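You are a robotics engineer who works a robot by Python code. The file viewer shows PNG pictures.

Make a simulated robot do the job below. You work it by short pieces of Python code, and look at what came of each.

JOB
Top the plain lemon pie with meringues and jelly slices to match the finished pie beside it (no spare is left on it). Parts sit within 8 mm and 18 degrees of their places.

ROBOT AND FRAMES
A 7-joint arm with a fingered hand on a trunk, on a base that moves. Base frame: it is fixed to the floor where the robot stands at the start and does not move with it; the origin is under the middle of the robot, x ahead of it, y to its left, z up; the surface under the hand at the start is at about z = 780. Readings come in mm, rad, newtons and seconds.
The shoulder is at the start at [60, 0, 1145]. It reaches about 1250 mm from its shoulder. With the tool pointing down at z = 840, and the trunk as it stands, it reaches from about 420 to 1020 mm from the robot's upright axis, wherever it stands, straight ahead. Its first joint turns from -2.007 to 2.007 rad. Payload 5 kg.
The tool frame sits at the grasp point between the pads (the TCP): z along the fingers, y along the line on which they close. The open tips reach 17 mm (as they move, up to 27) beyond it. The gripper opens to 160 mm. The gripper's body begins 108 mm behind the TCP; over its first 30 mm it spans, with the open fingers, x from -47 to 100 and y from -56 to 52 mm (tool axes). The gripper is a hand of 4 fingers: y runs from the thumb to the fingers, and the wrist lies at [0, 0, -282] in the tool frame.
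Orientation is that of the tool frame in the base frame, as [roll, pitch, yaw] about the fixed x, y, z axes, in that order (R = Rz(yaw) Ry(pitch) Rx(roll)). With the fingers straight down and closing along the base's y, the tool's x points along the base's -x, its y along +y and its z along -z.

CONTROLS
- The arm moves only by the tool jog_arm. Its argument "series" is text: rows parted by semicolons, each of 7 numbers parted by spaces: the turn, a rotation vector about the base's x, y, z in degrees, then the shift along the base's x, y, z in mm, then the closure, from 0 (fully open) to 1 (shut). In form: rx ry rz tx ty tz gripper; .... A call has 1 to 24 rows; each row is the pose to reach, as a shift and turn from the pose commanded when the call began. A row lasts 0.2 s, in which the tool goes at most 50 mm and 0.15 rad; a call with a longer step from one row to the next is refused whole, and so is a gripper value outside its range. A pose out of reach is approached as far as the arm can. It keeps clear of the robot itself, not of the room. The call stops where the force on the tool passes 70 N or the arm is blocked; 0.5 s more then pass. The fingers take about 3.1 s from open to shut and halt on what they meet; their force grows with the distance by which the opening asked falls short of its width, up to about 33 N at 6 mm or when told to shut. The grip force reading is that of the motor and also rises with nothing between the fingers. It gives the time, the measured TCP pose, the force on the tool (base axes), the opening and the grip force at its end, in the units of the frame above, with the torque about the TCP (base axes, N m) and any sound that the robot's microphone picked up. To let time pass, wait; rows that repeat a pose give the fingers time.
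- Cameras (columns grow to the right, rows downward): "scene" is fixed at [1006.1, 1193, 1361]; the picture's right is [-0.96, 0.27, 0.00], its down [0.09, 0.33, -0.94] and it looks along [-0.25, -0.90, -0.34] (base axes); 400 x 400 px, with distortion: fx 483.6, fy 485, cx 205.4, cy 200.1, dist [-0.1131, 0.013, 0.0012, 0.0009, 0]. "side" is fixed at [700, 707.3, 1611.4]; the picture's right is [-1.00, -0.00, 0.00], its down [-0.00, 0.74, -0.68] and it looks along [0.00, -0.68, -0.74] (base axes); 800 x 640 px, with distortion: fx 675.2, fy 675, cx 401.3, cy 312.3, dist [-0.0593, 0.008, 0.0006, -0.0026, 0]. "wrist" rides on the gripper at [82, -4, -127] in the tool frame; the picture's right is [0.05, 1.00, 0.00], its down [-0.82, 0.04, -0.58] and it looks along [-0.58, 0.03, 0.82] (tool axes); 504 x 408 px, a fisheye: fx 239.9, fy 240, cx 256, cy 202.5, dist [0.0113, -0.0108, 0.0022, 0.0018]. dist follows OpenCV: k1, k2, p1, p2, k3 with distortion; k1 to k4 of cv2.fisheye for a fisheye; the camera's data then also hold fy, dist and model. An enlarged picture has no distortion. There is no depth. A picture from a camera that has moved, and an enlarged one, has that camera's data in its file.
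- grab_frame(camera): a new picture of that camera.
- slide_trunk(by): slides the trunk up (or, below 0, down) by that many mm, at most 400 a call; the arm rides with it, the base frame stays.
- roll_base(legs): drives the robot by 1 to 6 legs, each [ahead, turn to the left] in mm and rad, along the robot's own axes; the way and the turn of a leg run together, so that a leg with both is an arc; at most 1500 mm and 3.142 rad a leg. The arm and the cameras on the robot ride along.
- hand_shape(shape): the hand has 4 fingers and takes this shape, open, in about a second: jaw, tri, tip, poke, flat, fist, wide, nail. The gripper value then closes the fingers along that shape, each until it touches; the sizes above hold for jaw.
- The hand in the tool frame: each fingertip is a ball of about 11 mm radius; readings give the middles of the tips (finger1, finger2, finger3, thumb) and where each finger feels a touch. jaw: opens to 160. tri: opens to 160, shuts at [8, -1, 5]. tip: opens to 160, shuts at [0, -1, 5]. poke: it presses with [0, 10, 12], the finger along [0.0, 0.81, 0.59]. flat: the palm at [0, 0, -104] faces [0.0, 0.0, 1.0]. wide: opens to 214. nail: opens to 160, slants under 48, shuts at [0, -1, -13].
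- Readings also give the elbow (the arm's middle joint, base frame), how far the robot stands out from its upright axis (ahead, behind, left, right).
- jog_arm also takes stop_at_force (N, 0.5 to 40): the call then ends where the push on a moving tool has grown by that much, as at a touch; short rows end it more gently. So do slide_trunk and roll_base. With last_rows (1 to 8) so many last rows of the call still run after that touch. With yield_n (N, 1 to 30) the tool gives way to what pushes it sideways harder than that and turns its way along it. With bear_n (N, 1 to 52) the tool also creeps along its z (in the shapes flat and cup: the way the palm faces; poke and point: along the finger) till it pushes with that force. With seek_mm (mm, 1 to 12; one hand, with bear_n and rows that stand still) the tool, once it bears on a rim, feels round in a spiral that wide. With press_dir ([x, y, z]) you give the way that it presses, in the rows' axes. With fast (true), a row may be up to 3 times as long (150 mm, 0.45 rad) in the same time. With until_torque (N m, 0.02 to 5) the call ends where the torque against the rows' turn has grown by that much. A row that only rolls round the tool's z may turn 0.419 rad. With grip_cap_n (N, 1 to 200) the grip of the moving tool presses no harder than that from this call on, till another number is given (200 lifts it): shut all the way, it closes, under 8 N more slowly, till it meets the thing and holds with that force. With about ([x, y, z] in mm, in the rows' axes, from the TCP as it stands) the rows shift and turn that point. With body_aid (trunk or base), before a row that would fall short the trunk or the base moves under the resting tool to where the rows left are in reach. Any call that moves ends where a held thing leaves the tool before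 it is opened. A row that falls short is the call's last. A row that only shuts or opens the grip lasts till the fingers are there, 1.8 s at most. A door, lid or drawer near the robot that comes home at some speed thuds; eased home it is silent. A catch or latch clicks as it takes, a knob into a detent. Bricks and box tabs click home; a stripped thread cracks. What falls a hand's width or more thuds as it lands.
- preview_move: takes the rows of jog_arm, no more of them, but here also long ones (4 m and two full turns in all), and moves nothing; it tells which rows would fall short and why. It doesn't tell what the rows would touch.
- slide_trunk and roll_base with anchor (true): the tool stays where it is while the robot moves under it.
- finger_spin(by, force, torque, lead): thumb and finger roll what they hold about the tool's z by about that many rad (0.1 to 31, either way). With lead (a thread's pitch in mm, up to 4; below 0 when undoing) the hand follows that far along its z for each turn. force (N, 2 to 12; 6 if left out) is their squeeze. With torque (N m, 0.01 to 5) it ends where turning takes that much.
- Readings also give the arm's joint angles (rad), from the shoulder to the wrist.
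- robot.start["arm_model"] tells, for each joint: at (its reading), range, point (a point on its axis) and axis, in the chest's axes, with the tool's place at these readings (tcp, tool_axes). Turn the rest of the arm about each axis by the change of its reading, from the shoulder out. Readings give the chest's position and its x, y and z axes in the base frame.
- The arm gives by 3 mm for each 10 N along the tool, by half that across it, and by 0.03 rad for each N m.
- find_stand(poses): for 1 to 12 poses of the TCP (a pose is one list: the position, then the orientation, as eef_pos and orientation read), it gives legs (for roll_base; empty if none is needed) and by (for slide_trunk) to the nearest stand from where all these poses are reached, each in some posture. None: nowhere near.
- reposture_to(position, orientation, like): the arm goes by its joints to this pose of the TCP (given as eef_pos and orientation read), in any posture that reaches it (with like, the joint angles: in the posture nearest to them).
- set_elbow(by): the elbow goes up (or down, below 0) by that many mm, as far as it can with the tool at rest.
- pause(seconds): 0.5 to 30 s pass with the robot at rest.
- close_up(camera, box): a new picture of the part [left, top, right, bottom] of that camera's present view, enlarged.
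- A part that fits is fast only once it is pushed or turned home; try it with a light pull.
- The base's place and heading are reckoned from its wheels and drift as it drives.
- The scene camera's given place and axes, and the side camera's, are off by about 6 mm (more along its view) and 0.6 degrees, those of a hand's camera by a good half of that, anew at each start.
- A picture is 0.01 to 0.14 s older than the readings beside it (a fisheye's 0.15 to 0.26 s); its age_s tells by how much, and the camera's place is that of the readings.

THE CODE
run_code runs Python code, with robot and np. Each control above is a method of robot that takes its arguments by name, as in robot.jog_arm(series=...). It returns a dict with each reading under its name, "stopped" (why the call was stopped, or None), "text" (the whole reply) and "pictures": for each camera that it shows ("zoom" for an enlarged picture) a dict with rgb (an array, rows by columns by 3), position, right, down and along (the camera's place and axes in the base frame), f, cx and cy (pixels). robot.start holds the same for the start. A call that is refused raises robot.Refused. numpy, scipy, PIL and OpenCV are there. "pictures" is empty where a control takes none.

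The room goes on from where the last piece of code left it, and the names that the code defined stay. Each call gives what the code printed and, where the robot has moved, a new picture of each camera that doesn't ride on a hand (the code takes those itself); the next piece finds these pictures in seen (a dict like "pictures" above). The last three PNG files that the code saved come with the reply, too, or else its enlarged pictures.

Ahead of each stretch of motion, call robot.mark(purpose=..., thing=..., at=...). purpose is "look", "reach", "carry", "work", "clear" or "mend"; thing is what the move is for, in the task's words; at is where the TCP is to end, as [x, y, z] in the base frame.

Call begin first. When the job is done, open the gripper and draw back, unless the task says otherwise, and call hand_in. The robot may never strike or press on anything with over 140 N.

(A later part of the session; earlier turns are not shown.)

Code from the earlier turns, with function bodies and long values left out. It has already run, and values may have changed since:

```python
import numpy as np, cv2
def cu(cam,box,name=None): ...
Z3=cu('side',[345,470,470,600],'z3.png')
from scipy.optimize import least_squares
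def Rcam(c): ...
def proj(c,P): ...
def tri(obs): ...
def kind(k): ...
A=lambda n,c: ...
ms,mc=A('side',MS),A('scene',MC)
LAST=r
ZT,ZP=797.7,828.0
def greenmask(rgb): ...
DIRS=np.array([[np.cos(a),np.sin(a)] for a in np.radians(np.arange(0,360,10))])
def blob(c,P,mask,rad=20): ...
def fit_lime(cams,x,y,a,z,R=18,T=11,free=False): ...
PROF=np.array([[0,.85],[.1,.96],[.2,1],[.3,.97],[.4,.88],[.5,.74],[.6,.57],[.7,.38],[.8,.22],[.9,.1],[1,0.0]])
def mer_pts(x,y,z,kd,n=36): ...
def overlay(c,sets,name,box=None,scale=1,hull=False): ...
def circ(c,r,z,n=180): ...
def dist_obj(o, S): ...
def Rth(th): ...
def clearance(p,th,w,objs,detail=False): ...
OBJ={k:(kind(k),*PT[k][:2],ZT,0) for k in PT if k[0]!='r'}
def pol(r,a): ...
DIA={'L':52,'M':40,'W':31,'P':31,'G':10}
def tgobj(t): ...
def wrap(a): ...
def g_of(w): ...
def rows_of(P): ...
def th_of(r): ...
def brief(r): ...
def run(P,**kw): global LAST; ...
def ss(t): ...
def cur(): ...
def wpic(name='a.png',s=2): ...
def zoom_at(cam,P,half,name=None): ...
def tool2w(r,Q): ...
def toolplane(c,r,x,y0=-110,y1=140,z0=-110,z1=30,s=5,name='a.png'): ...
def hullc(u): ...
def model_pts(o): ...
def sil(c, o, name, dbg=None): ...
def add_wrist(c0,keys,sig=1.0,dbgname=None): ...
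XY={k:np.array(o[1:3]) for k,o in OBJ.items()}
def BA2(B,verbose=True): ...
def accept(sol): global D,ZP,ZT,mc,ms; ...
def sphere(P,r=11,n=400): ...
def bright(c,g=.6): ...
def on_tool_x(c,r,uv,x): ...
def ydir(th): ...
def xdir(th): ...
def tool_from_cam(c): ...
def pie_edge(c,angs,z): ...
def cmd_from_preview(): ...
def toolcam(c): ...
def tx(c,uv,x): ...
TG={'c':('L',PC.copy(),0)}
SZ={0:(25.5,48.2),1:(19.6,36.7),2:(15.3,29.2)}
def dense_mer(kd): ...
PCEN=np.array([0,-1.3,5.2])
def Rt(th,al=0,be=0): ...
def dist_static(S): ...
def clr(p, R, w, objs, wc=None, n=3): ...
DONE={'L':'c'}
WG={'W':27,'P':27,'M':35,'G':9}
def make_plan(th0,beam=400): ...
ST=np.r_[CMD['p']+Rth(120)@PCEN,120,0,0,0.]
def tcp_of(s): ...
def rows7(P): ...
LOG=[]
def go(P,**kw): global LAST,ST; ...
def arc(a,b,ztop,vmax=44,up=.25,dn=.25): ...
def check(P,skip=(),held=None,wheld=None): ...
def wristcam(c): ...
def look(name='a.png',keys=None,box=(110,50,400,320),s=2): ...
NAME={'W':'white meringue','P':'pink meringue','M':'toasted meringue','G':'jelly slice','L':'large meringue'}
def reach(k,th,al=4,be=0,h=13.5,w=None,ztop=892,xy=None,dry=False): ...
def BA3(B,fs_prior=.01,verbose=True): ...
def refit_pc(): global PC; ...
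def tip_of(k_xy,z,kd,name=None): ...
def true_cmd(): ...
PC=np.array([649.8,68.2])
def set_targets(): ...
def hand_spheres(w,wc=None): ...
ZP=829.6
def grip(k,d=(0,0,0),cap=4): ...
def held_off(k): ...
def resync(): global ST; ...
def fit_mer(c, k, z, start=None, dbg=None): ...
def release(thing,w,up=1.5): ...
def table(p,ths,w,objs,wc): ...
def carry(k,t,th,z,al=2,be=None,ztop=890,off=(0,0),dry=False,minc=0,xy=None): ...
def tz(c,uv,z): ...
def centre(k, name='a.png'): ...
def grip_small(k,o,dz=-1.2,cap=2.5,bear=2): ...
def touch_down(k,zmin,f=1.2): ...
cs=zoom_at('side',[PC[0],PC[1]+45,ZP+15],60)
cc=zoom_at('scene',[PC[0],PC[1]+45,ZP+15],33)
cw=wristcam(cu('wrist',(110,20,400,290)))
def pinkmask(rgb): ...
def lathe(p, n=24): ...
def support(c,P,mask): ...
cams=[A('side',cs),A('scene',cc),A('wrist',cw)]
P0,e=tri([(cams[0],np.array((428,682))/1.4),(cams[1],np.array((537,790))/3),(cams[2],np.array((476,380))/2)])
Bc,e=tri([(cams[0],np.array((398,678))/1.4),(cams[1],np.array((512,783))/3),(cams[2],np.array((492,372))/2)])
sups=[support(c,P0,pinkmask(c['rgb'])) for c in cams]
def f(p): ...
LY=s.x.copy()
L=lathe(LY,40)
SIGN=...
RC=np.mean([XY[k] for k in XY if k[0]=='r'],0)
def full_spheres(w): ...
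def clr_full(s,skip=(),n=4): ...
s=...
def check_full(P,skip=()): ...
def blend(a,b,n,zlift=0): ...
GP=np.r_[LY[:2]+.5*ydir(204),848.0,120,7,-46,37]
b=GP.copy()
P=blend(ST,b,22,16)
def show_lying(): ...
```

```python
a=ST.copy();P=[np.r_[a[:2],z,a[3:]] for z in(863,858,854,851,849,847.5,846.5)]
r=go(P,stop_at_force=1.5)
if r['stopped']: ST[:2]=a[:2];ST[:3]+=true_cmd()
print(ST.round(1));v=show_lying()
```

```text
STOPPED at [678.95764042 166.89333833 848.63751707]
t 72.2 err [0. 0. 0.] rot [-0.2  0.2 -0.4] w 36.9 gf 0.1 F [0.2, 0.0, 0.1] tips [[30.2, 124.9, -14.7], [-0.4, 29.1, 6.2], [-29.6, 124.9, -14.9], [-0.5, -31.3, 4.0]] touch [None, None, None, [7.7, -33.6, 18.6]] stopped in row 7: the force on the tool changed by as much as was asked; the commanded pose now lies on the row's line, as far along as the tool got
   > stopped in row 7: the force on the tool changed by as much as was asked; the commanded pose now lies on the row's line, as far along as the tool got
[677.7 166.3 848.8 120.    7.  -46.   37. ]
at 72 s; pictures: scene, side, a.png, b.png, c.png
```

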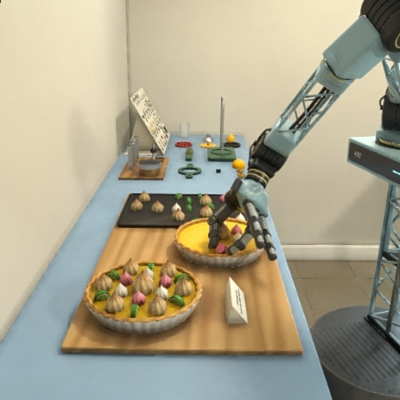

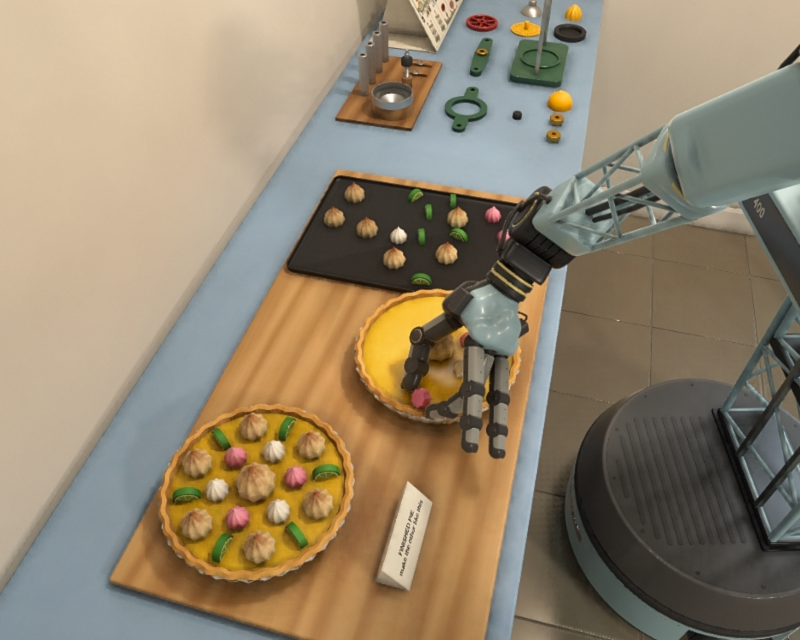

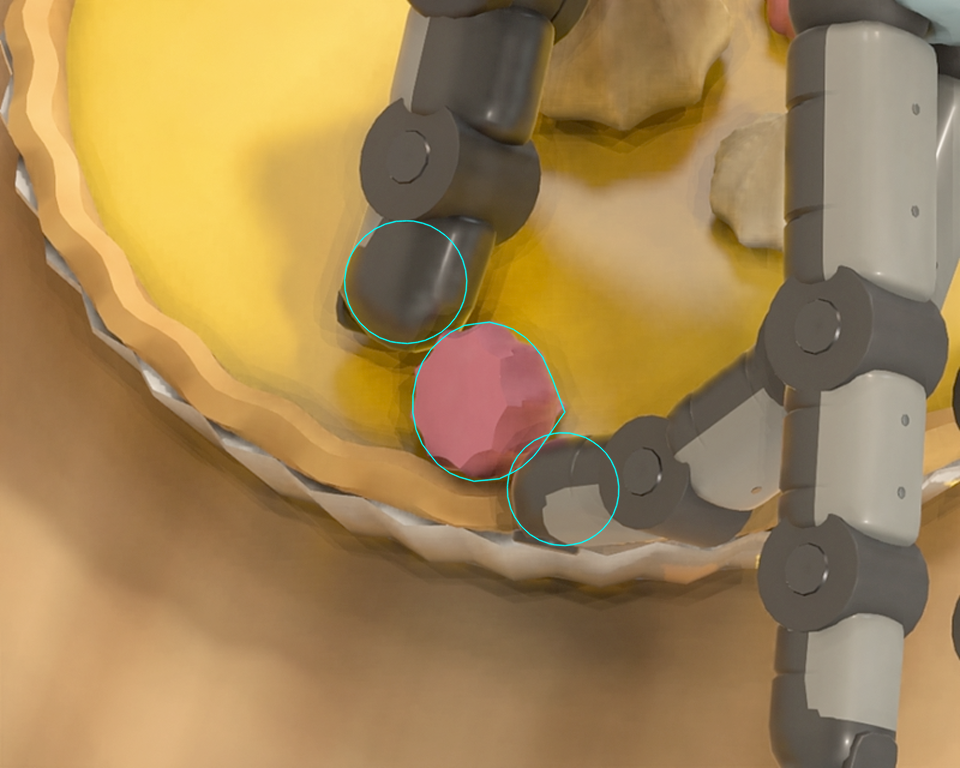

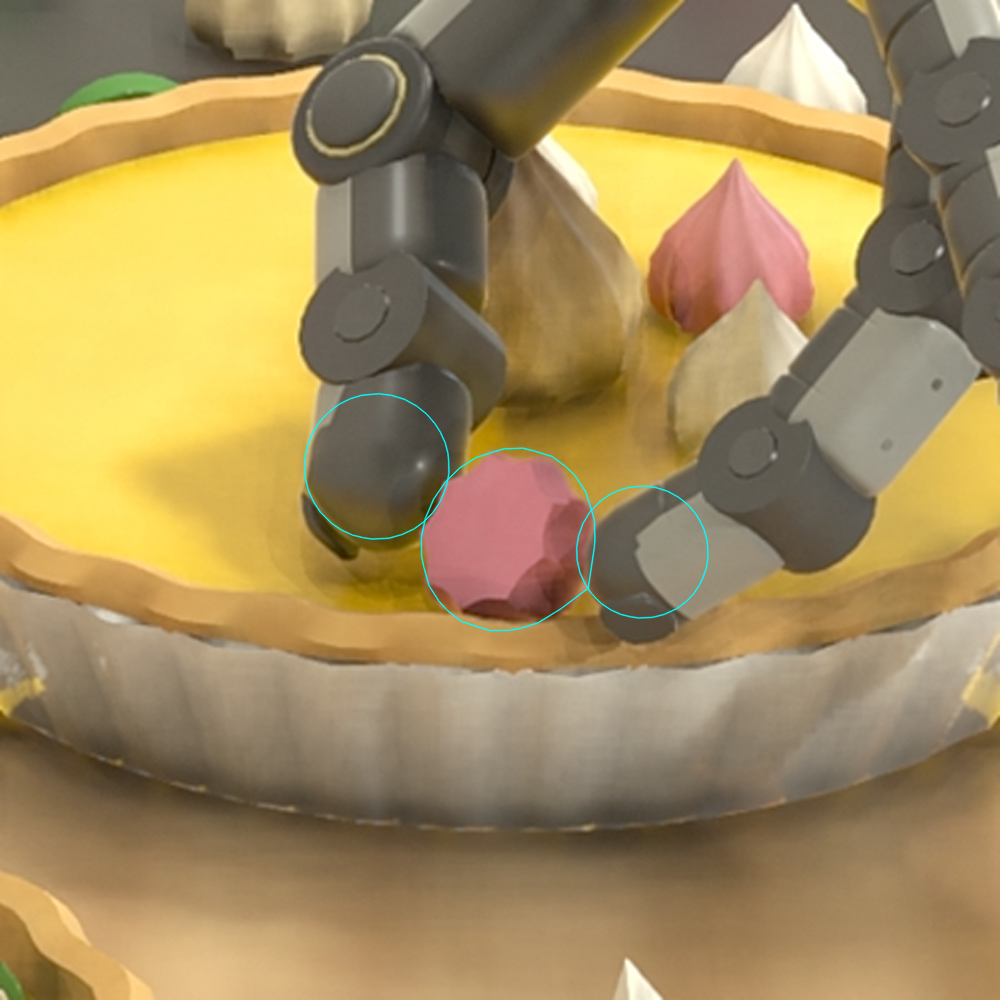

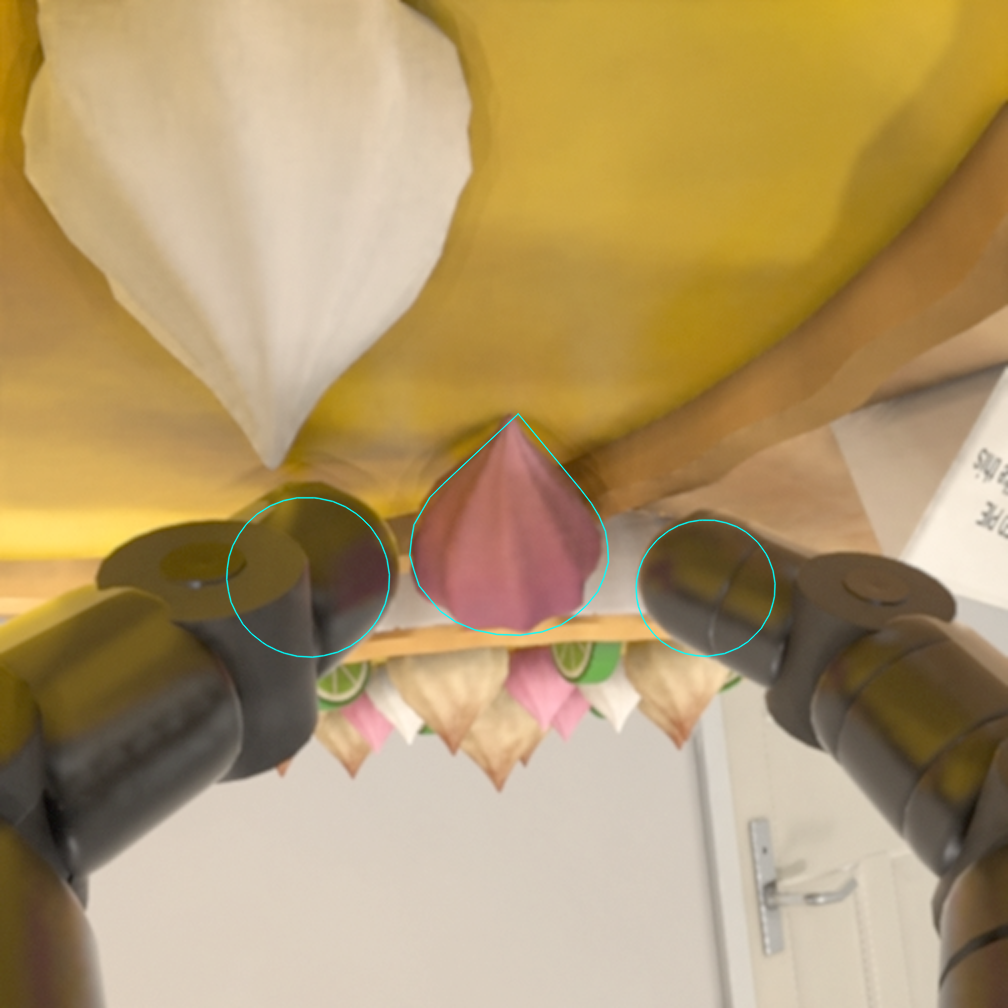

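```python
q=ST.copy();q[:2]+=-1.8*ydir(120)+.8*ydir(210);q[2]+=.2;q0=q.copy();q0[6]=34;q[6]=16
r=go([q0,q,q,q,q],grip_cap_n=4)
v=show_lying()
```

```text
t 74.0 err [ 2.  -0.1  0.1] rot [-0.2  0.3 -0.3] w 25.5 gf 4.3 F [0.0, 0.25, 0.14] tips [[30.2, 116.5, -8.4], [-0.4, 22.0, 5.9], [-29.8, 114.7, -6.8], [-0.5, -25.9, 4.5]] touch [None, [0.3, 13.5, 8.2], None, [0.1, -15.3, 7.6]]
at 74 s; pictures: scene, side, a.png, b.png, c.png
```

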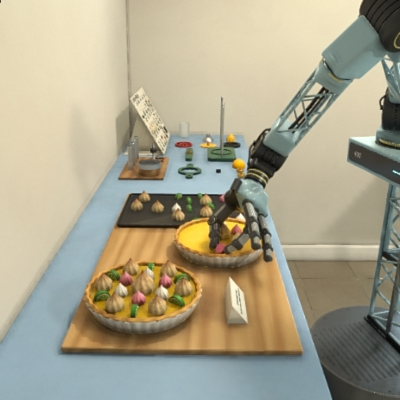

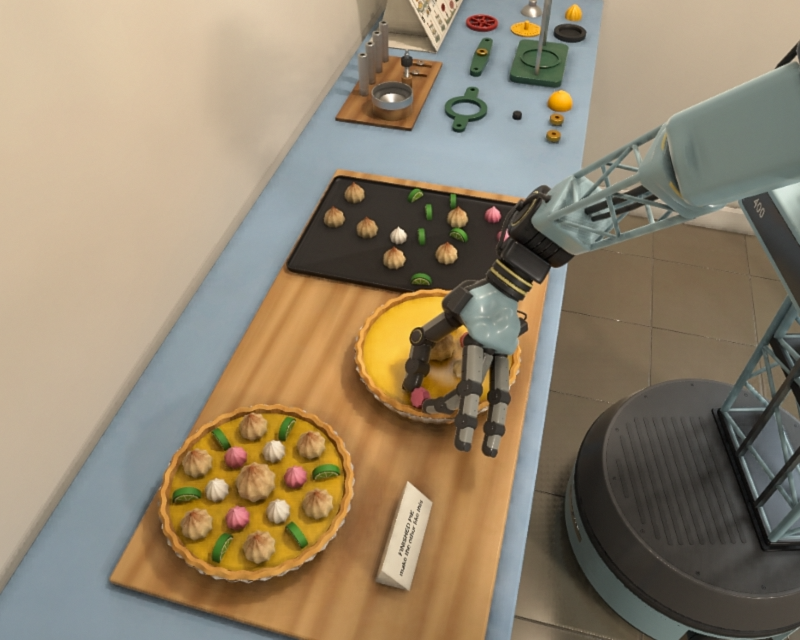

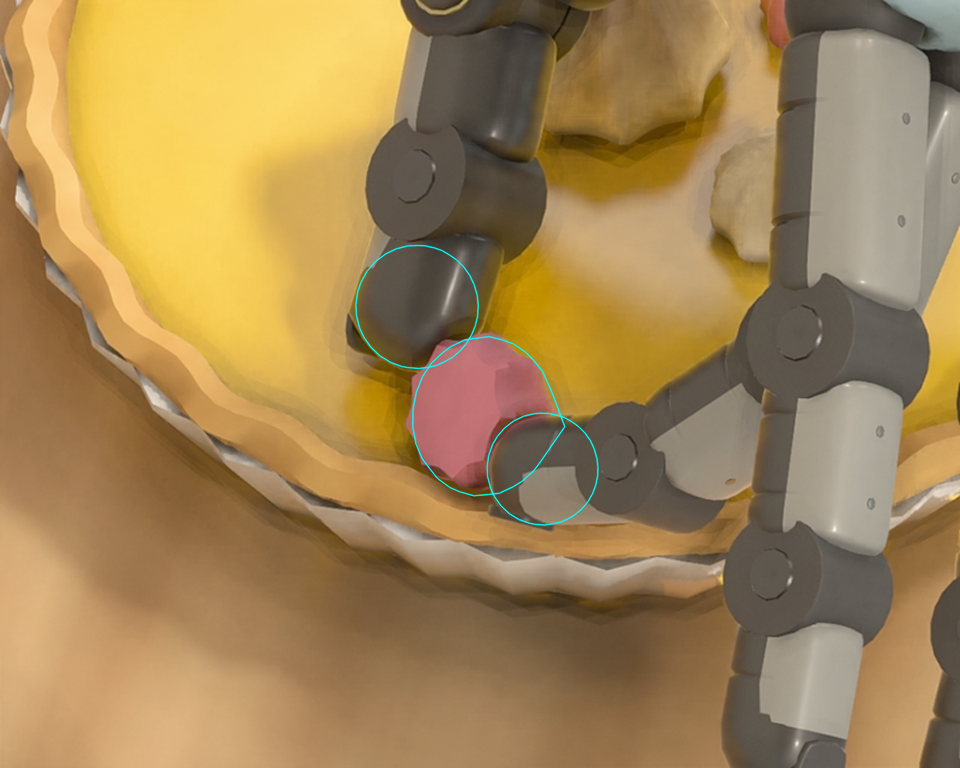

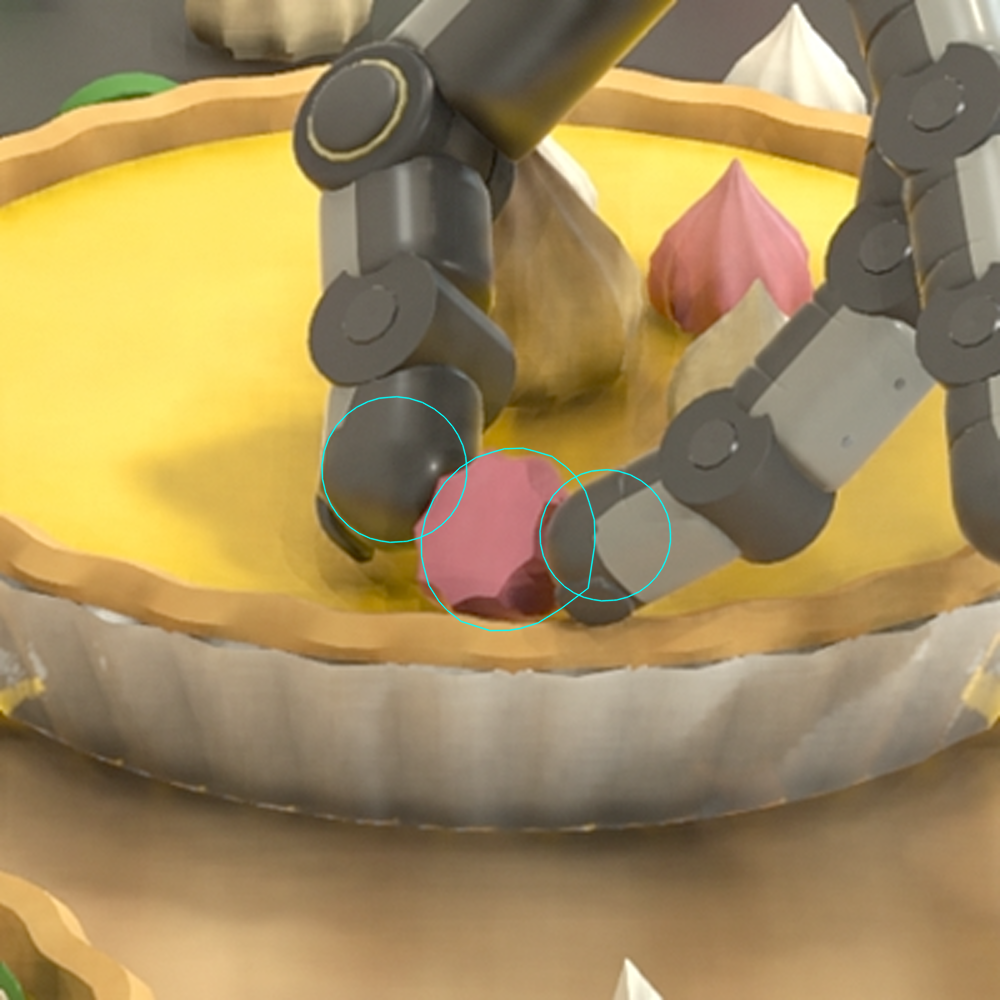

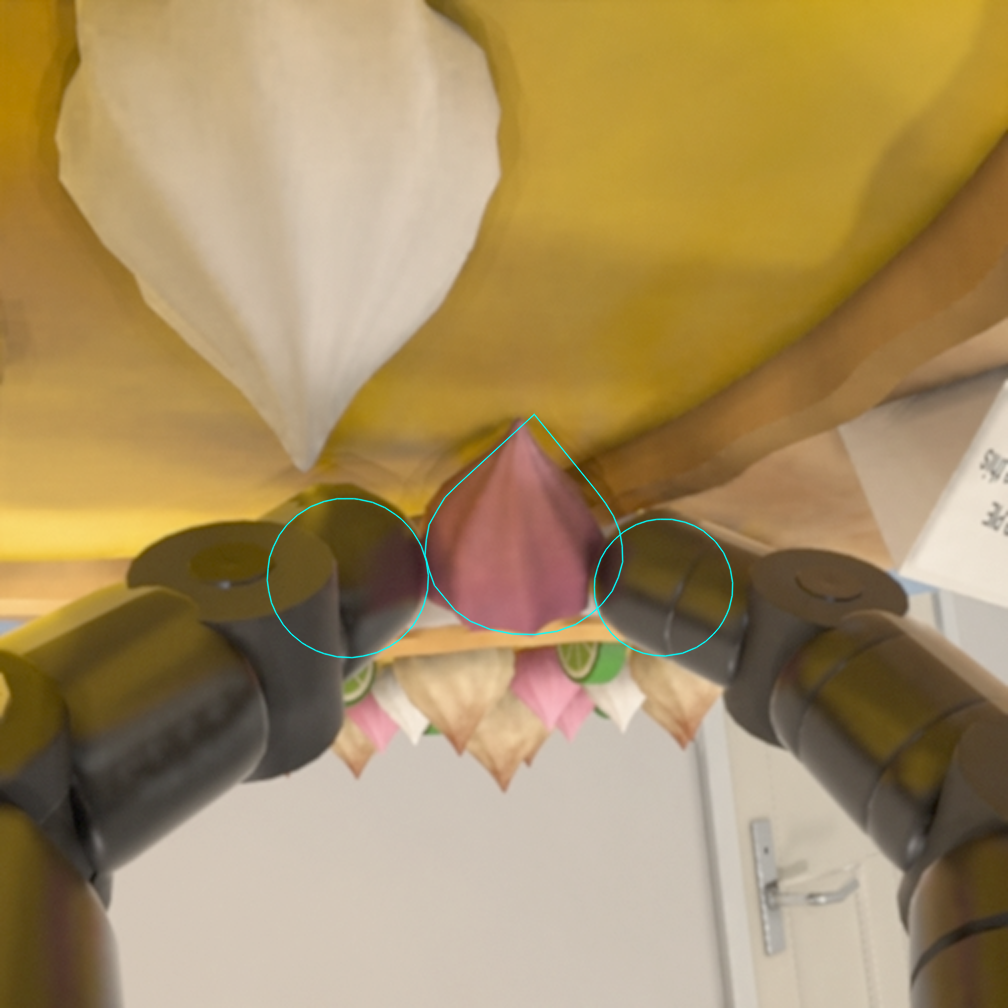

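```python
a=ST.copy();b=np.r_[TG['s1'][1],851,131,2,50,16]
n=15;P=[a+[0,0,2.5,0,0,0,0],a+np.r_[-2*ydir(75),7,0,0,2,0]]
a2=P[-1]
for t in np.arange(1,n+1)/n:
    u=np.interp(t,[0,.1,.87,1],[0,.07,.93,1]);q=a2+(b-a2)*u;q[:2]=a2[:2]+(b-a2)[:2]*(.35*u+.65*ss(u));q[2]+=5*np.sin(np.pi*u);P.append(q)
P=np.array(P);Pc=P.copy();Pc[:,6]=28;st=ST.copy();ST[6]=28;cl=check_full(Pc[1:],['P4']);ST=st
t=robot.preview_move(series=rows7(P))['text'].split('\n')[0];print(t)
if cl>1 and 'every row' in t:
    robot.mark(purpose='mend',thing='pink meringue',at=list(tcp_of(b)[0].round(1)))
    r=go(P)
    cs=zoom_at('side',ST[:3],53,'a.png');cc=zoom_at('scene',ST[:3],33);overlay(bright(A('scene',cc),.7),[model_pts(tgobj('s1'))],'b.png',None,2.5,True)
    cw=wristcam(cu('wrist',(150,70,360,280)));overlay(bright(A('wrist',cw),.7),[model_pts(tgobj('s1'))],'c.png',None,2,True)
```

```text
rows 16 least (5.0, 'static', 0, 0)
every row is in reach
t 77.9 err [-0.5  0.2  0. ] rot [-0.1 -0.1 -0.1] w 26.0 gf 4.5 F [-0.6, 0.0, -0.5] tips [[30.5, 104.5, -1.0], [0.2, 20.7, 5.6], [-30.0, 106.4, -1.3], [-0.5, -25.9, 4.5]] touch [None, [0.3, 12.9, 7.9], None, [-0.4, -15.0, 6.2]]
at 78 s; pictures: scene, side, a.png, b.png, c.png
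```

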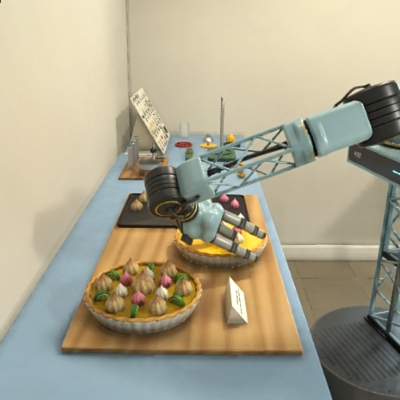

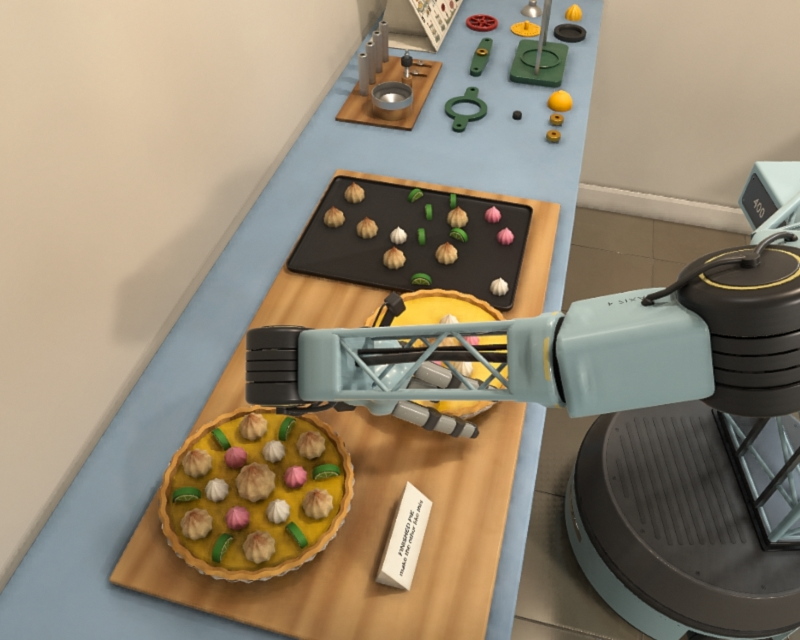

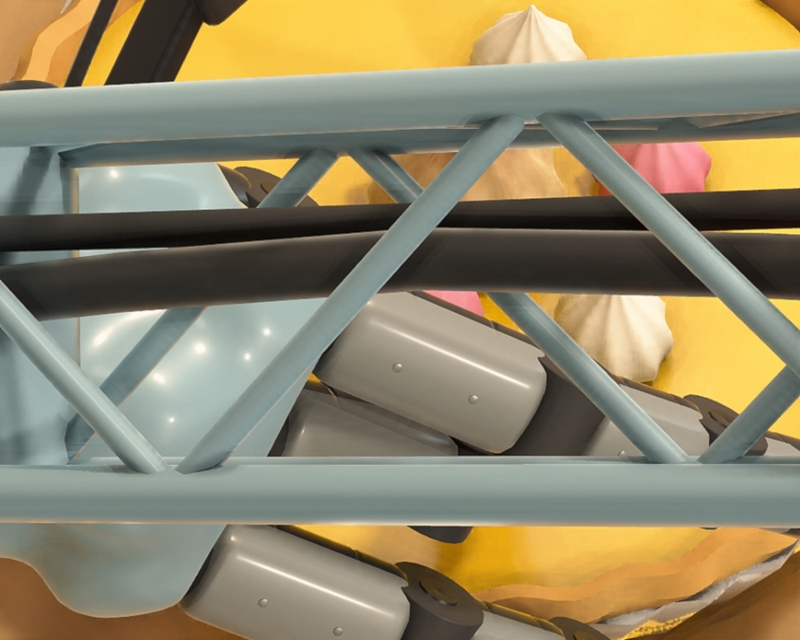

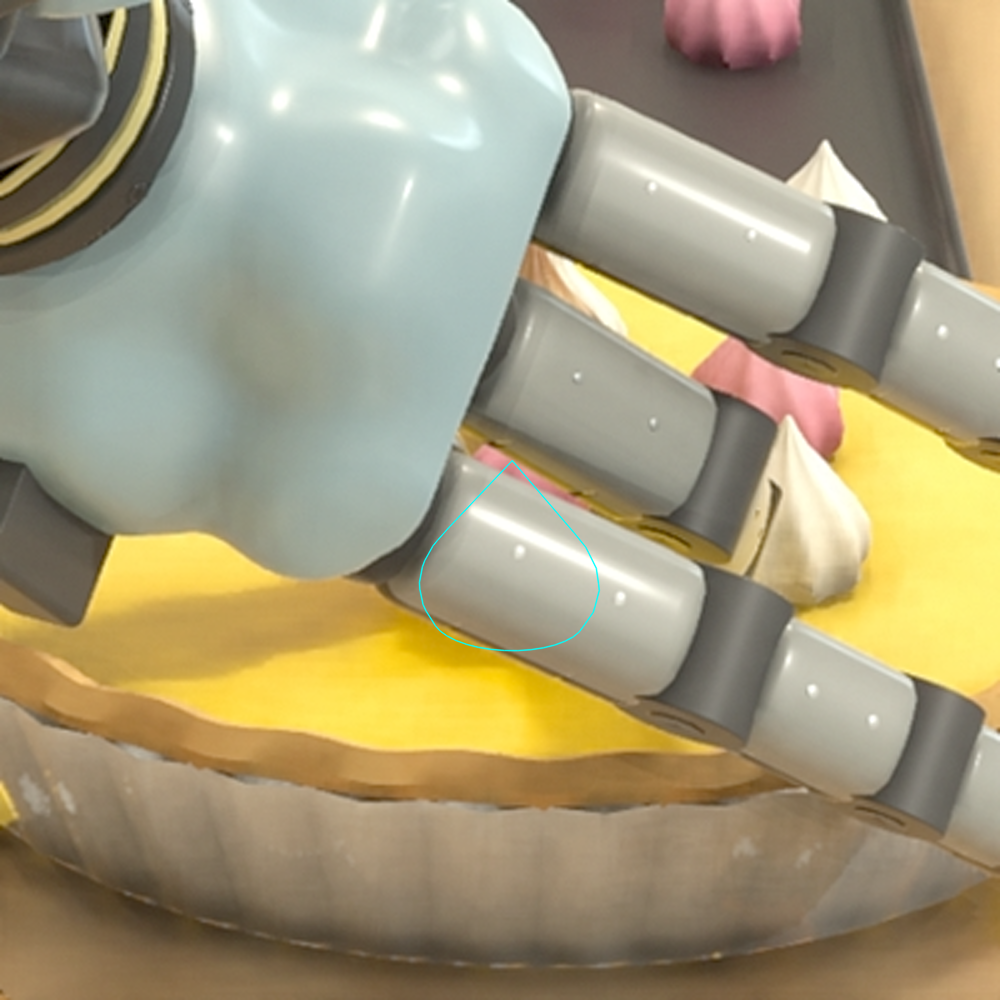

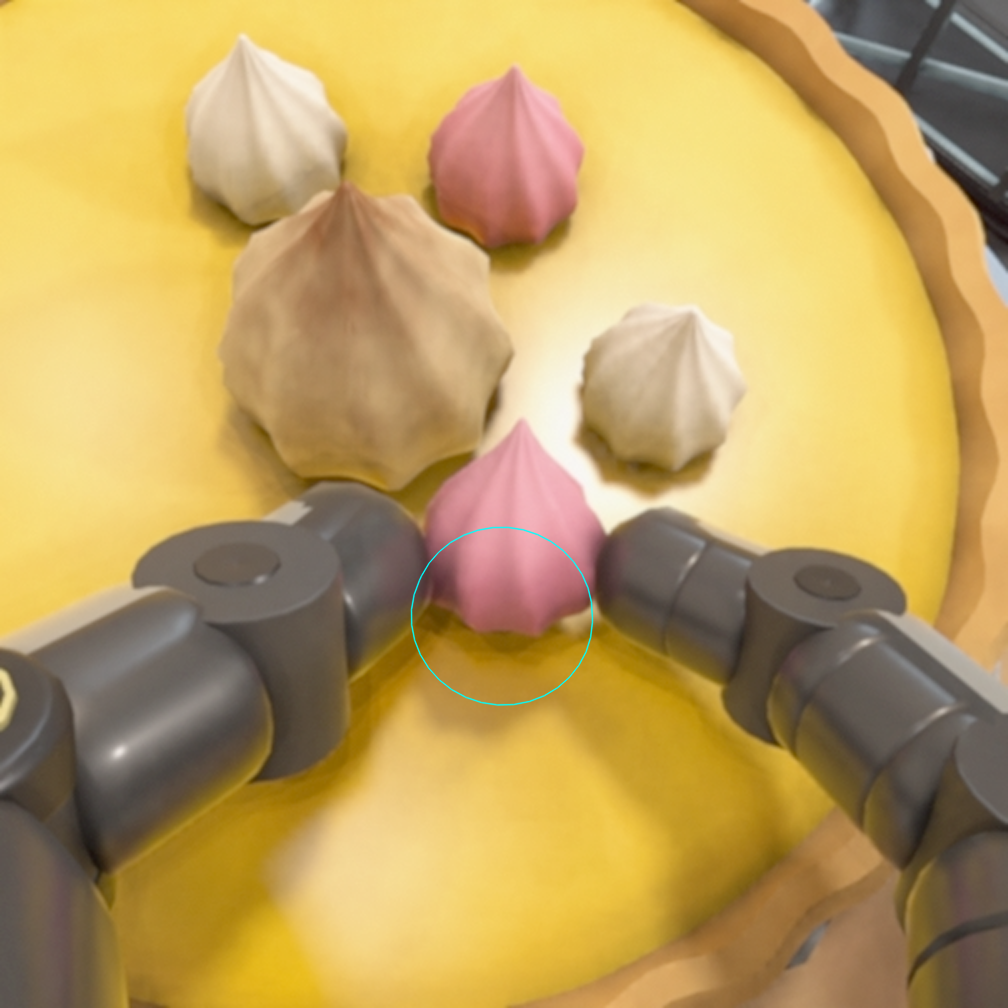

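```python
sg=LOG[-2][0];Rg=Rt(*sg[3:6]);Rn=Rt(*ST[3:6])
L0=lathe(LY,72);L0[:,:2]+=-1.5*ydir(120)
Ln=ST[:3]+(L0-sg[:3])@Rg@Rn.T
base=Ln[:72].mean(0);tip=Ln[-1];ax=(tip-base)/np.linalg.norm(tip-base);low=Ln[Ln[:,2].argmin()]
hd=ax[:2]/np.linalg.norm(ax[:2]);edge=Ln[:72][Ln[:72,2].argmin()];land=edge[:2]-13*hd
print('tilt',np.degrees(np.arccos(ax[2])),'low',low,'edge',edge,'lands',land,'target',TG['s1'][1],'elbow',LAST['elbow'],LAST['joint angles'])
a=ST.copy();d=np.clip(TG['s1'][1]-land,-4,4)*.8
P=[np.r_[a[:2]+d,z,a[3:]] for z in(850,848,846.5,845,844)]
print(clr_full(np.r_[P[-1][:2],846,a[3:6],38],['P4']))
r=go(P,stop_at_force=1.3)
if r['stopped']: ST[:2]=a[:2]+d;ST[:3]+=true_cmd()
print(ST.round(1))
cw=wristcam(cu('wrist',(150,70,360,280)));overlay(bright(A('wrist',cw),.7),[model_pts(tgobj('s1'))],'c.png',None,2,True)
```

```text
tilt 32.63693244953279 low [657.13009704 106.94141934 838.14939165] edge [657.13009704 106.94141934 838.14939165] lands [666.50548418 115.94709065] target [666.7558915 115.5559684] elbow [413.6, 352.6, 1202.8] [-0.86, 1.419, -1.101, 1.274, -2.585, -1.703, 0.623]
[(4.8, 'ref', 75), (9.4, 'L', 6), (10.7, 'static', 36), (18.7, 'W1', 0)]
STOPPED at [667.06889579 116.28548126 845.72356223]
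t 79.4 err [ 0.  0. -0.] rot [-0.2 -0.1 -0.2] w 24.5 gf 3.2 F [0.6, 0.5, 1.9] tips [[30.3, 107.0, -1.7], [0.2, 20.7, 5.6], [-29.9, 107.6, -1.6], [-0.5, -25.9, 4.5]] touch [None, [-0.3, 13.3, 8.4], None, [-2.8, -20.2, 10.8]] stopped in row 5: the force on the tool changed by as much as was asked; the commanded pose now lies on the row's line, as far along as the tool got
   > stopped in row 5: the force on the tool changed by as much as was asked; the commanded pose now lies on the row's line, as far along as the tool got
[667.4 115.3 845.6 131.    2.   50.   16. ]
at 79 s; pictures: scene, side, c.png
```

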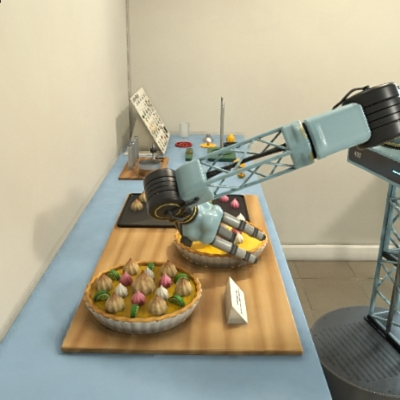

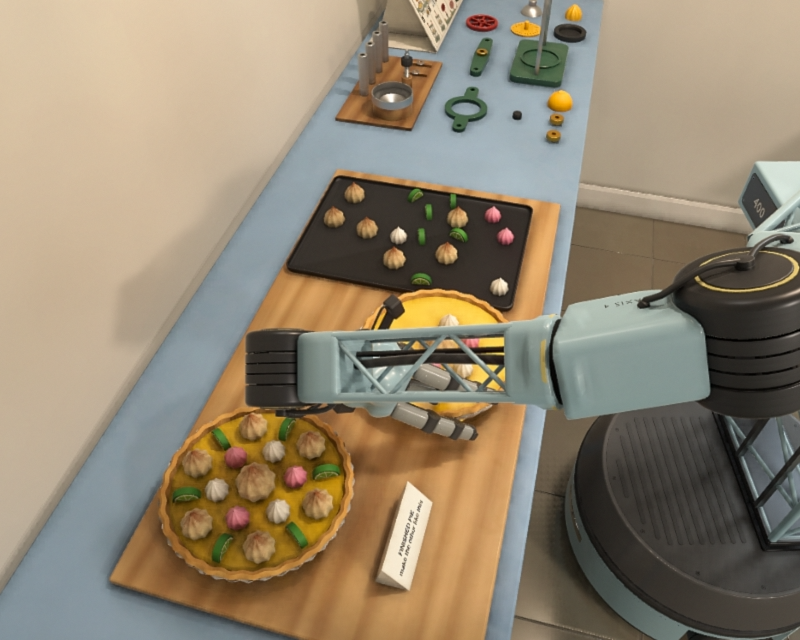

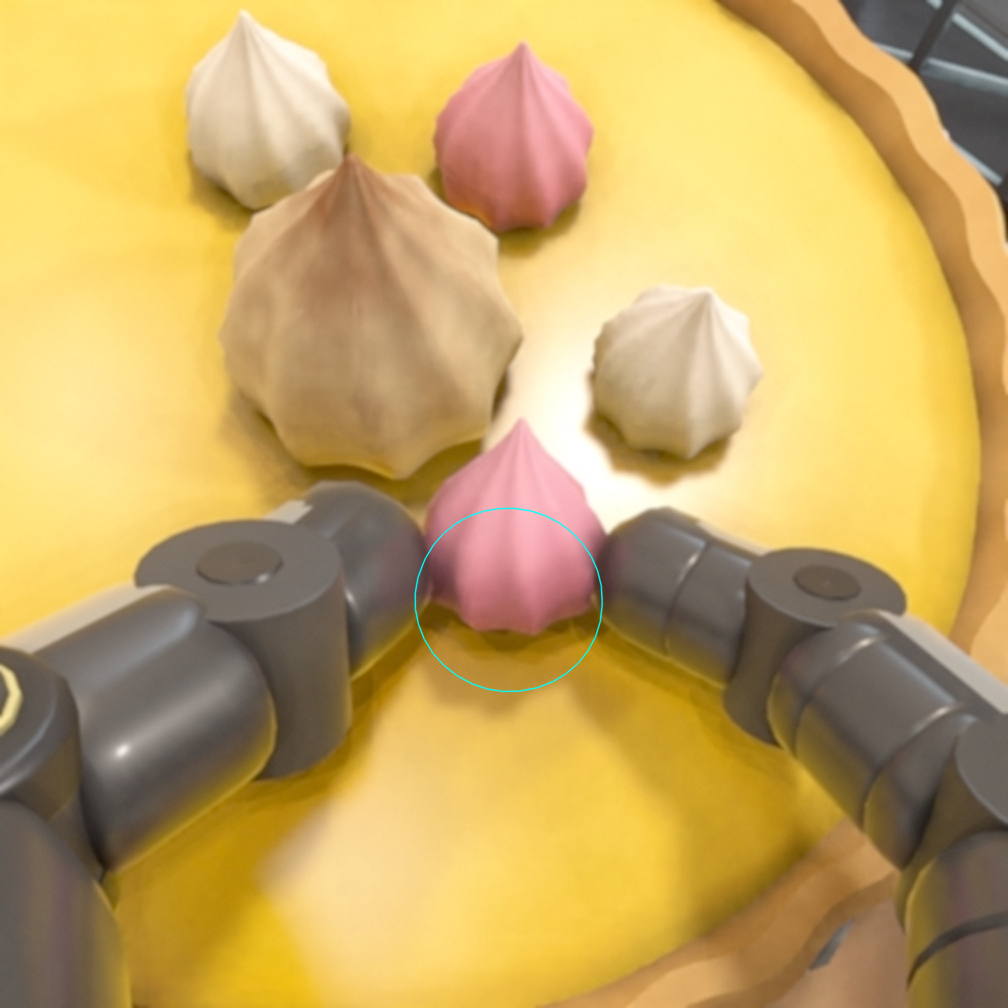

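```python
robot.mark(purpose='clear',thing='pink meringue',at=list(tcp_of(ST)[0].round(1)))
q=ST.copy();q[6]=38;q[2]+=.4
r=go([q,q])
cw=wristcam(cu('wrist',(150,70,360,280)));overlay(bright(A('wrist',cw),.7),[model_pts(tgobj('s1'))]+[model_pts(OBJ[k]) for k in DONE],'c.png',None,2,True)
```

```text
t 81.1 err [-0.3  1.3 -0.2] rot [-0.2 -0.1 -0.2] w 40.7 gf 0.1 F [1.4, 0.1, 0.4] tips [[29.5, 123.8, -15.3], [-0.1, 29.4, 5.6], [-30.1, 124.4, -14.0], [0.4, -34.6, 3.8]] touch [None, None, None, [-7.9, -38.1, 19.3]]
at 81 s; pictures: scene, side, c.png
```

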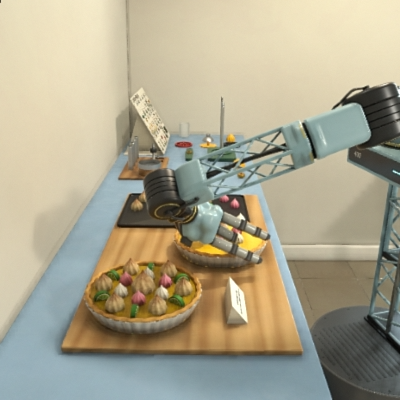

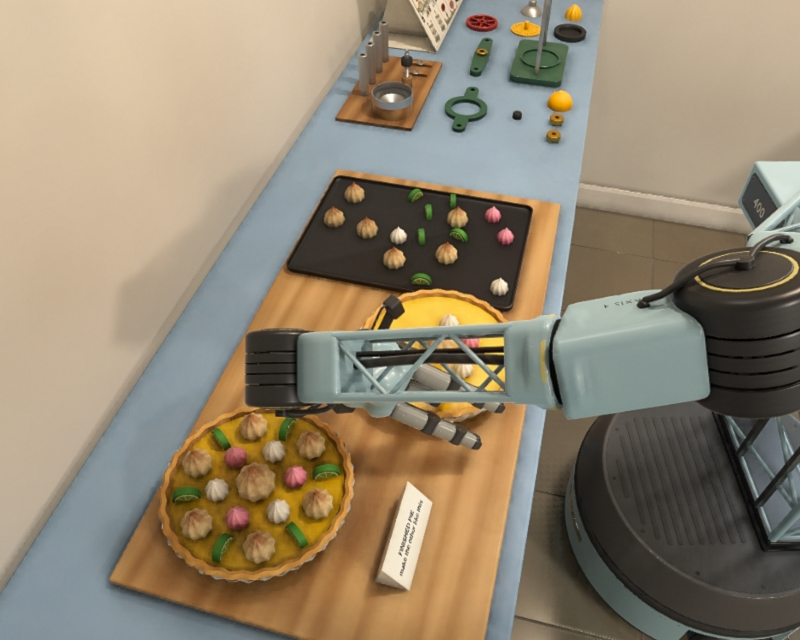

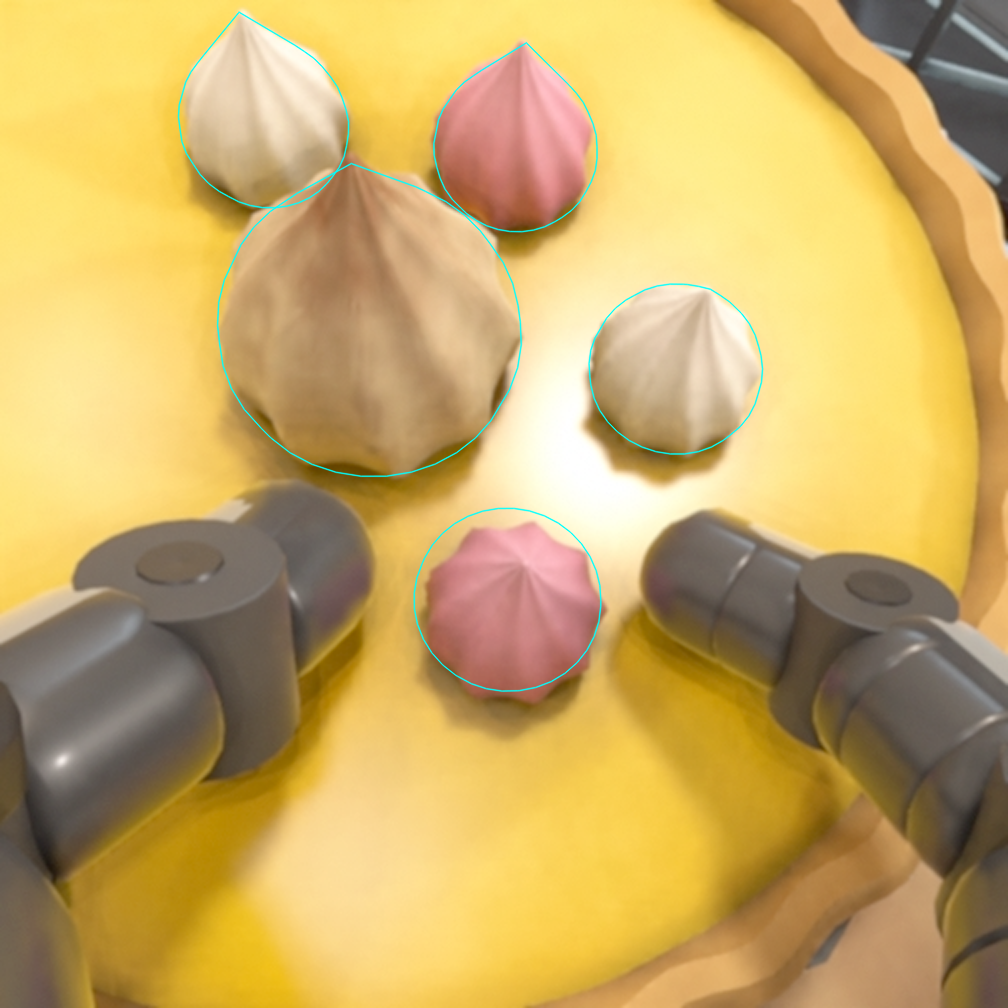

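```python
OBJ['P4']=(2,*(TG['s1'][1]+2.0*ydir(41)+1.2*ydir(131)),ZP,0);DONE['P4']='s1';LASTPUT='P4'
print(LAST['text'])
def wrap(a): return a%360
THS=np.arange(25,336,5)
import inspect
def make_plan(th0,beam=400,lo=25,hi=335):
    placed0=list(DONE.values());remaining0=[k for k in OBJ if k not in DONE];at={t:OBJ[k] for k,t in DONE.items()}
    PK={};PL={};THS=np.arange(lo,hi+1,5);opt=lambda a:np.array([t for t in(a-450,a-270,a-90,a+90,a+270,a+450) if lo-6<t<hi+6])
    for k in remaining0:
        o=OBJ[k];ths=THS if k[0]!='G' else opt(o[4])
        PK[k]=(ths,table([o[1],o[2],ZT+13.5],ths,DIA[k[0]]+9,{j:OBJ[j] for j in remaining0 if j!=k},WG[k[0]]-8))
    for t,(ty,p,a) in TG.items():
        if t in placed0: continue
        ths=THS if ty!='G' else opt(a)
        tb=table([*p,ZP+13.5],ths,DIA[ty]+4,{j:at.get(j,tgobj(j)) for j in TG if j!=t},WG[ty]-8)
        if ty=='G': tb={k:v*0+20 for k,v in tb.items()}
        PL[t]=(ths,tb)
    pen=lambda c,good:np.maximum(good-c,0)**2*.6+np.maximum(2-c,0)*10
    rot=lambda d:np.abs(d)*.03+np.maximum(np.abs(d)-70,0)*.25
    st=[(0,th0,frozenset(placed0),frozenset(remaining0),[])]
    for step in range(19-len(placed0)):
        new={}
        for c0,th,pl,rem,hist in st:
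            left=[t for t in TG if t not in pl];ph=min('csmg'.index(t[0]) for t in left)
            for t in left:
                if 'csmg'.index(t[0])!=ph: continue
                t2,tb=PL[t];c2=np.min([tb['static']]+[tb[j] for j in pl],0)
                for k in rem:
                    if k[0]!=TG[t][0]: continue
                    t1,ta=PK[k];c1=np.min([ta['static']]+[ta[j] for j in rem if j!=k],0)
                    M=(pen(c1,8)+rot(t1-th))[:,None]+rot(t1[:,None]-t2[None])*(2 if ph==1 else 1)+pen(c2,7)[None]+np.linalg.norm(np.array(OBJ[k][1:3])-TG[t][1])*.01
                    i1=M.argmin(0);mm=M.min(0);sec=t2//70
                    for j in {int(np.argmin(np.where(sec==m,mm,1e9))) for m in set(sec)}:
                        key=(pl|{t},rem-{k},int(t2[j]//30));c=c0+mm[j]
                        if key not in new or new[key][0]>c: new[key]=(c,t2[j],key[0],key[1],hist+[(k,t,round(float(t1[i1[j]]),1),round(float(t2[j]),1),round(float(c1[i1[j]]),1),round(float(c2[j]),1))])
        st=sorted(new.values(),key=lambda s:s[0])[:beam]
    print(st[0][0])
    for h in st[0][4]:print(h)
    return st[0][4]
plan=make_plan(131,800)
print()
plan2=make_plan(131,800,-150,150)
for th in(0,20,60,120,180,240,300,340):
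    a=ST.copy();b=np.r_[650,-200,815,th,0,0,38];m=np.r_[ST[:2],900,131,0,0,38]
    P=[a+(m-a)*t for t in(.5,1)]+[m+(b-m)*t for t in np.arange(1,9)/8]
    print(th,robot.preview_move(series=rows7(P))['text'].split('\n')[:-1])
```

```text
time: 81.1
eef_pos: [669.3, 120.2, 849.2]
orientation: [3.095, -0.873, -2.393]
ft_force: [1.4, 0.1, 0.4]
ft_torque: [-0.01, 0.0, -0.02]
width: 40.7
grasp_force: 0.1
shape: tip
fingertips: [[29.5, 123.8, -15.3], [-0.1, 29.4, 5.6], [-30.1, 124.4, -14.0], [0.4, -34.6, 3.8]]
touch: [-, -, -, [-7.9, -38.1, 19.3]]
joint angles: [-0.857, 1.426, -1.1, 1.267, -2.581, -1.703, 0.628]
elbow: [414.5, 347.8, 1197.1]
joints allow a turn about the tool's z of: [2.618, -3.84]
trunk travel left (down, up): [-499.0, 491.0]
robot x, y, heading: [-0.9, 1.8, -0.003]
stands out: [891.0, 310.0, 442.0, 350.0]
chest position: [1.4, 1.1, 1143.3]
chest axes: [[1.0, 0.0, -0.0001], [0.0, 1.0, -0.0003], [0.0001, 0.0003, 1.0]]
177.30920936080025
('W3', 's0', 110.0, 95.0, 5.6, 5.8)
('P1', 's5', 45.0, 40.0, 5.8, 5.4)
('M6', 'm2', 40.0, 65.0, 8.2, 8.2)
('M3', 'm5', 65.0, 65.0, 16.6, 8.6)
('M2', 'm0', 65.0, 120.0, 10.8, 7.9)
('M1', 'm3', 120.0, 125.0, 12.1, 8.2)
('M5', 'm1', 165.0, 180.0, 10.2, 7.9)
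('M4', 'm4', 180.0, 185.0, 20.7, 8.2)
('G2', 'g1', 180.9, 160.3, 10.7, 20.0)
('G3', 'g4', 176.5, 160.3, 5.0, 20.0)
('G4', 'g5', 182.3, 220.3, 14.2, 20.0)
('G5', 'g2', 231.7, 220.3, 10.7, 20.0)
('G6', 'g0', 255.6, 280.3, -0.6, 20.0)
('G1', 'g3', 315.2, 280.3, 1.4, 20.0)

183.5933107386312
('W3', 's0', 110.0, 95.0, 5.6, 5.8)
('P1', 's5', 45.0, 40.0, 5.8, 5.4)
('M6', 'm2', 40.0, 65.0, 8.2, 8.2)
('M2', 'm5', 65.0, 65.0, 10.8, 8.6)
('M3', 'm1', 20.0, 20.0, 10.7, 8.2)
('M5', 'm3', -25.0, -45.0, 11.4, 8.2)
('M1', 'm0', -45.0, -45.0, 10.7, 8.5)
('M4', 'm4', -30.0, 0.0, 12.1, 7.9)
('G4', 'g5', 2.3, 40.3, 15.9, 20.0)
('G5', 'g2', 51.7, 40.3, 12.4, 20.0)
('G2', 'g1', 0.9, -19.7, 13.8, 20.0)
('G3', 'g4', -3.5, -19.7, 3.7, 20.0)
('G1', 'g3', -44.8, -79.7, 1.4, 20.0)
('G6', 'g0', -104.4, -79.7, -0.6, 20.0)
0 ['every row is in reach']
20 ['every row is in reach']
60 ['every row is in reach']
120 ['every row is in reach']
180 ['every row is in reach']
240 ['every row is in reach']
300 ['every row is in reach']
340 ['every row is in reach']
at 81 s; pictures: scene, side
```

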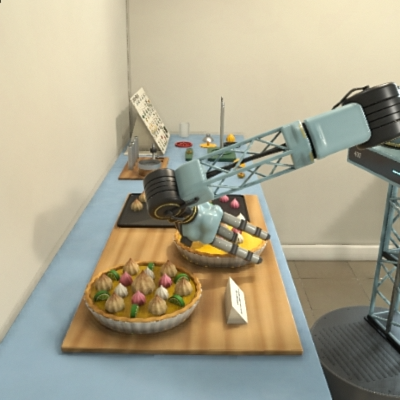

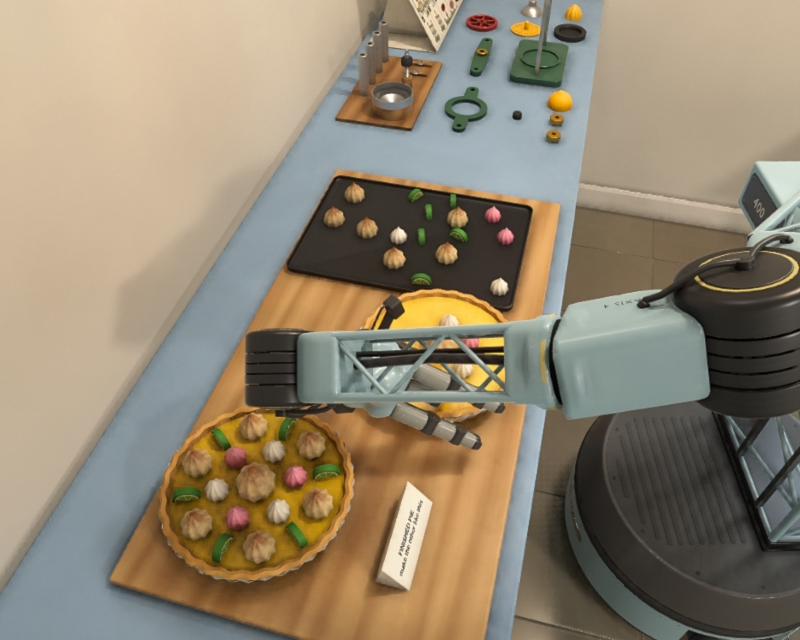

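```python
def reach(k,th,al=0,be=0,h=13.8,w=38,ztop=897,xy=None,dry=False,minc=0):
    xy=OBJ[k][1:3] if xy is None else xy
    b=np.r_[xy,ZT+h,th,al,be,w];P=arc(ST,b,ztop);c=check(P,[k,LASTPUT])
    Q=P[2:-1];w2=min(clr_full(s,[k],1)[0] for s in Q if s[2]>ZP+30);print('whole hand',w2)
    t=robot.preview_move(series=rows7(P))['text'].split('\n')[0]
    if dry or c<minc or w2[0]<minc or 'every row' not in t: print('not run',t);return
    robot.mark(purpose='reach',thing=NAME[k[0]],at=list(tcp_of(b)[0].round(1)));r=go(P);print('joints',r['joint angles'],'elbow',r['elbow']);return r
r=reach('W3',110,h=812.2-ZT,ztop=905)
if r: o=centre('W3')
def pie_view(name='b.png'):
    c=zoom_at('side',[*PC,ZP+15],70);overlay(A('side',c),[model_pts(tgobj(t)) for t in DONE.values()],name,None,1.3,True);return c
pie_view();
```

```text
rows 18 least clearance (5.5, 'M4', 2, 17)
whole hand (17.3, 'L', 15)
t 85.2 err [0.8 0.8 0.1] rot [-0.2  0.  -0.1] w 38.3 gf 0.1 F [0.2, 1.2, -0.3] tips [[29.5, 123.8, -15.3], [-0.1, 29.4, 5.6], [-30.3, 125.3, -15.0], [0.1, -31.8, 4.1]] touch None 
joints [-0.358, 1.134, -1.019, 1.744, -1.981, -0.997, 0.084] elbow [505.6, 126.7, 1333.8]
W3 seen at [ 707.2 -219. ] off the pinch [-0.9  0.6] pixel [510.7 514.4] -0.03 0.02
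at 85 s; pictures: scene, side, a.png, b.png
```

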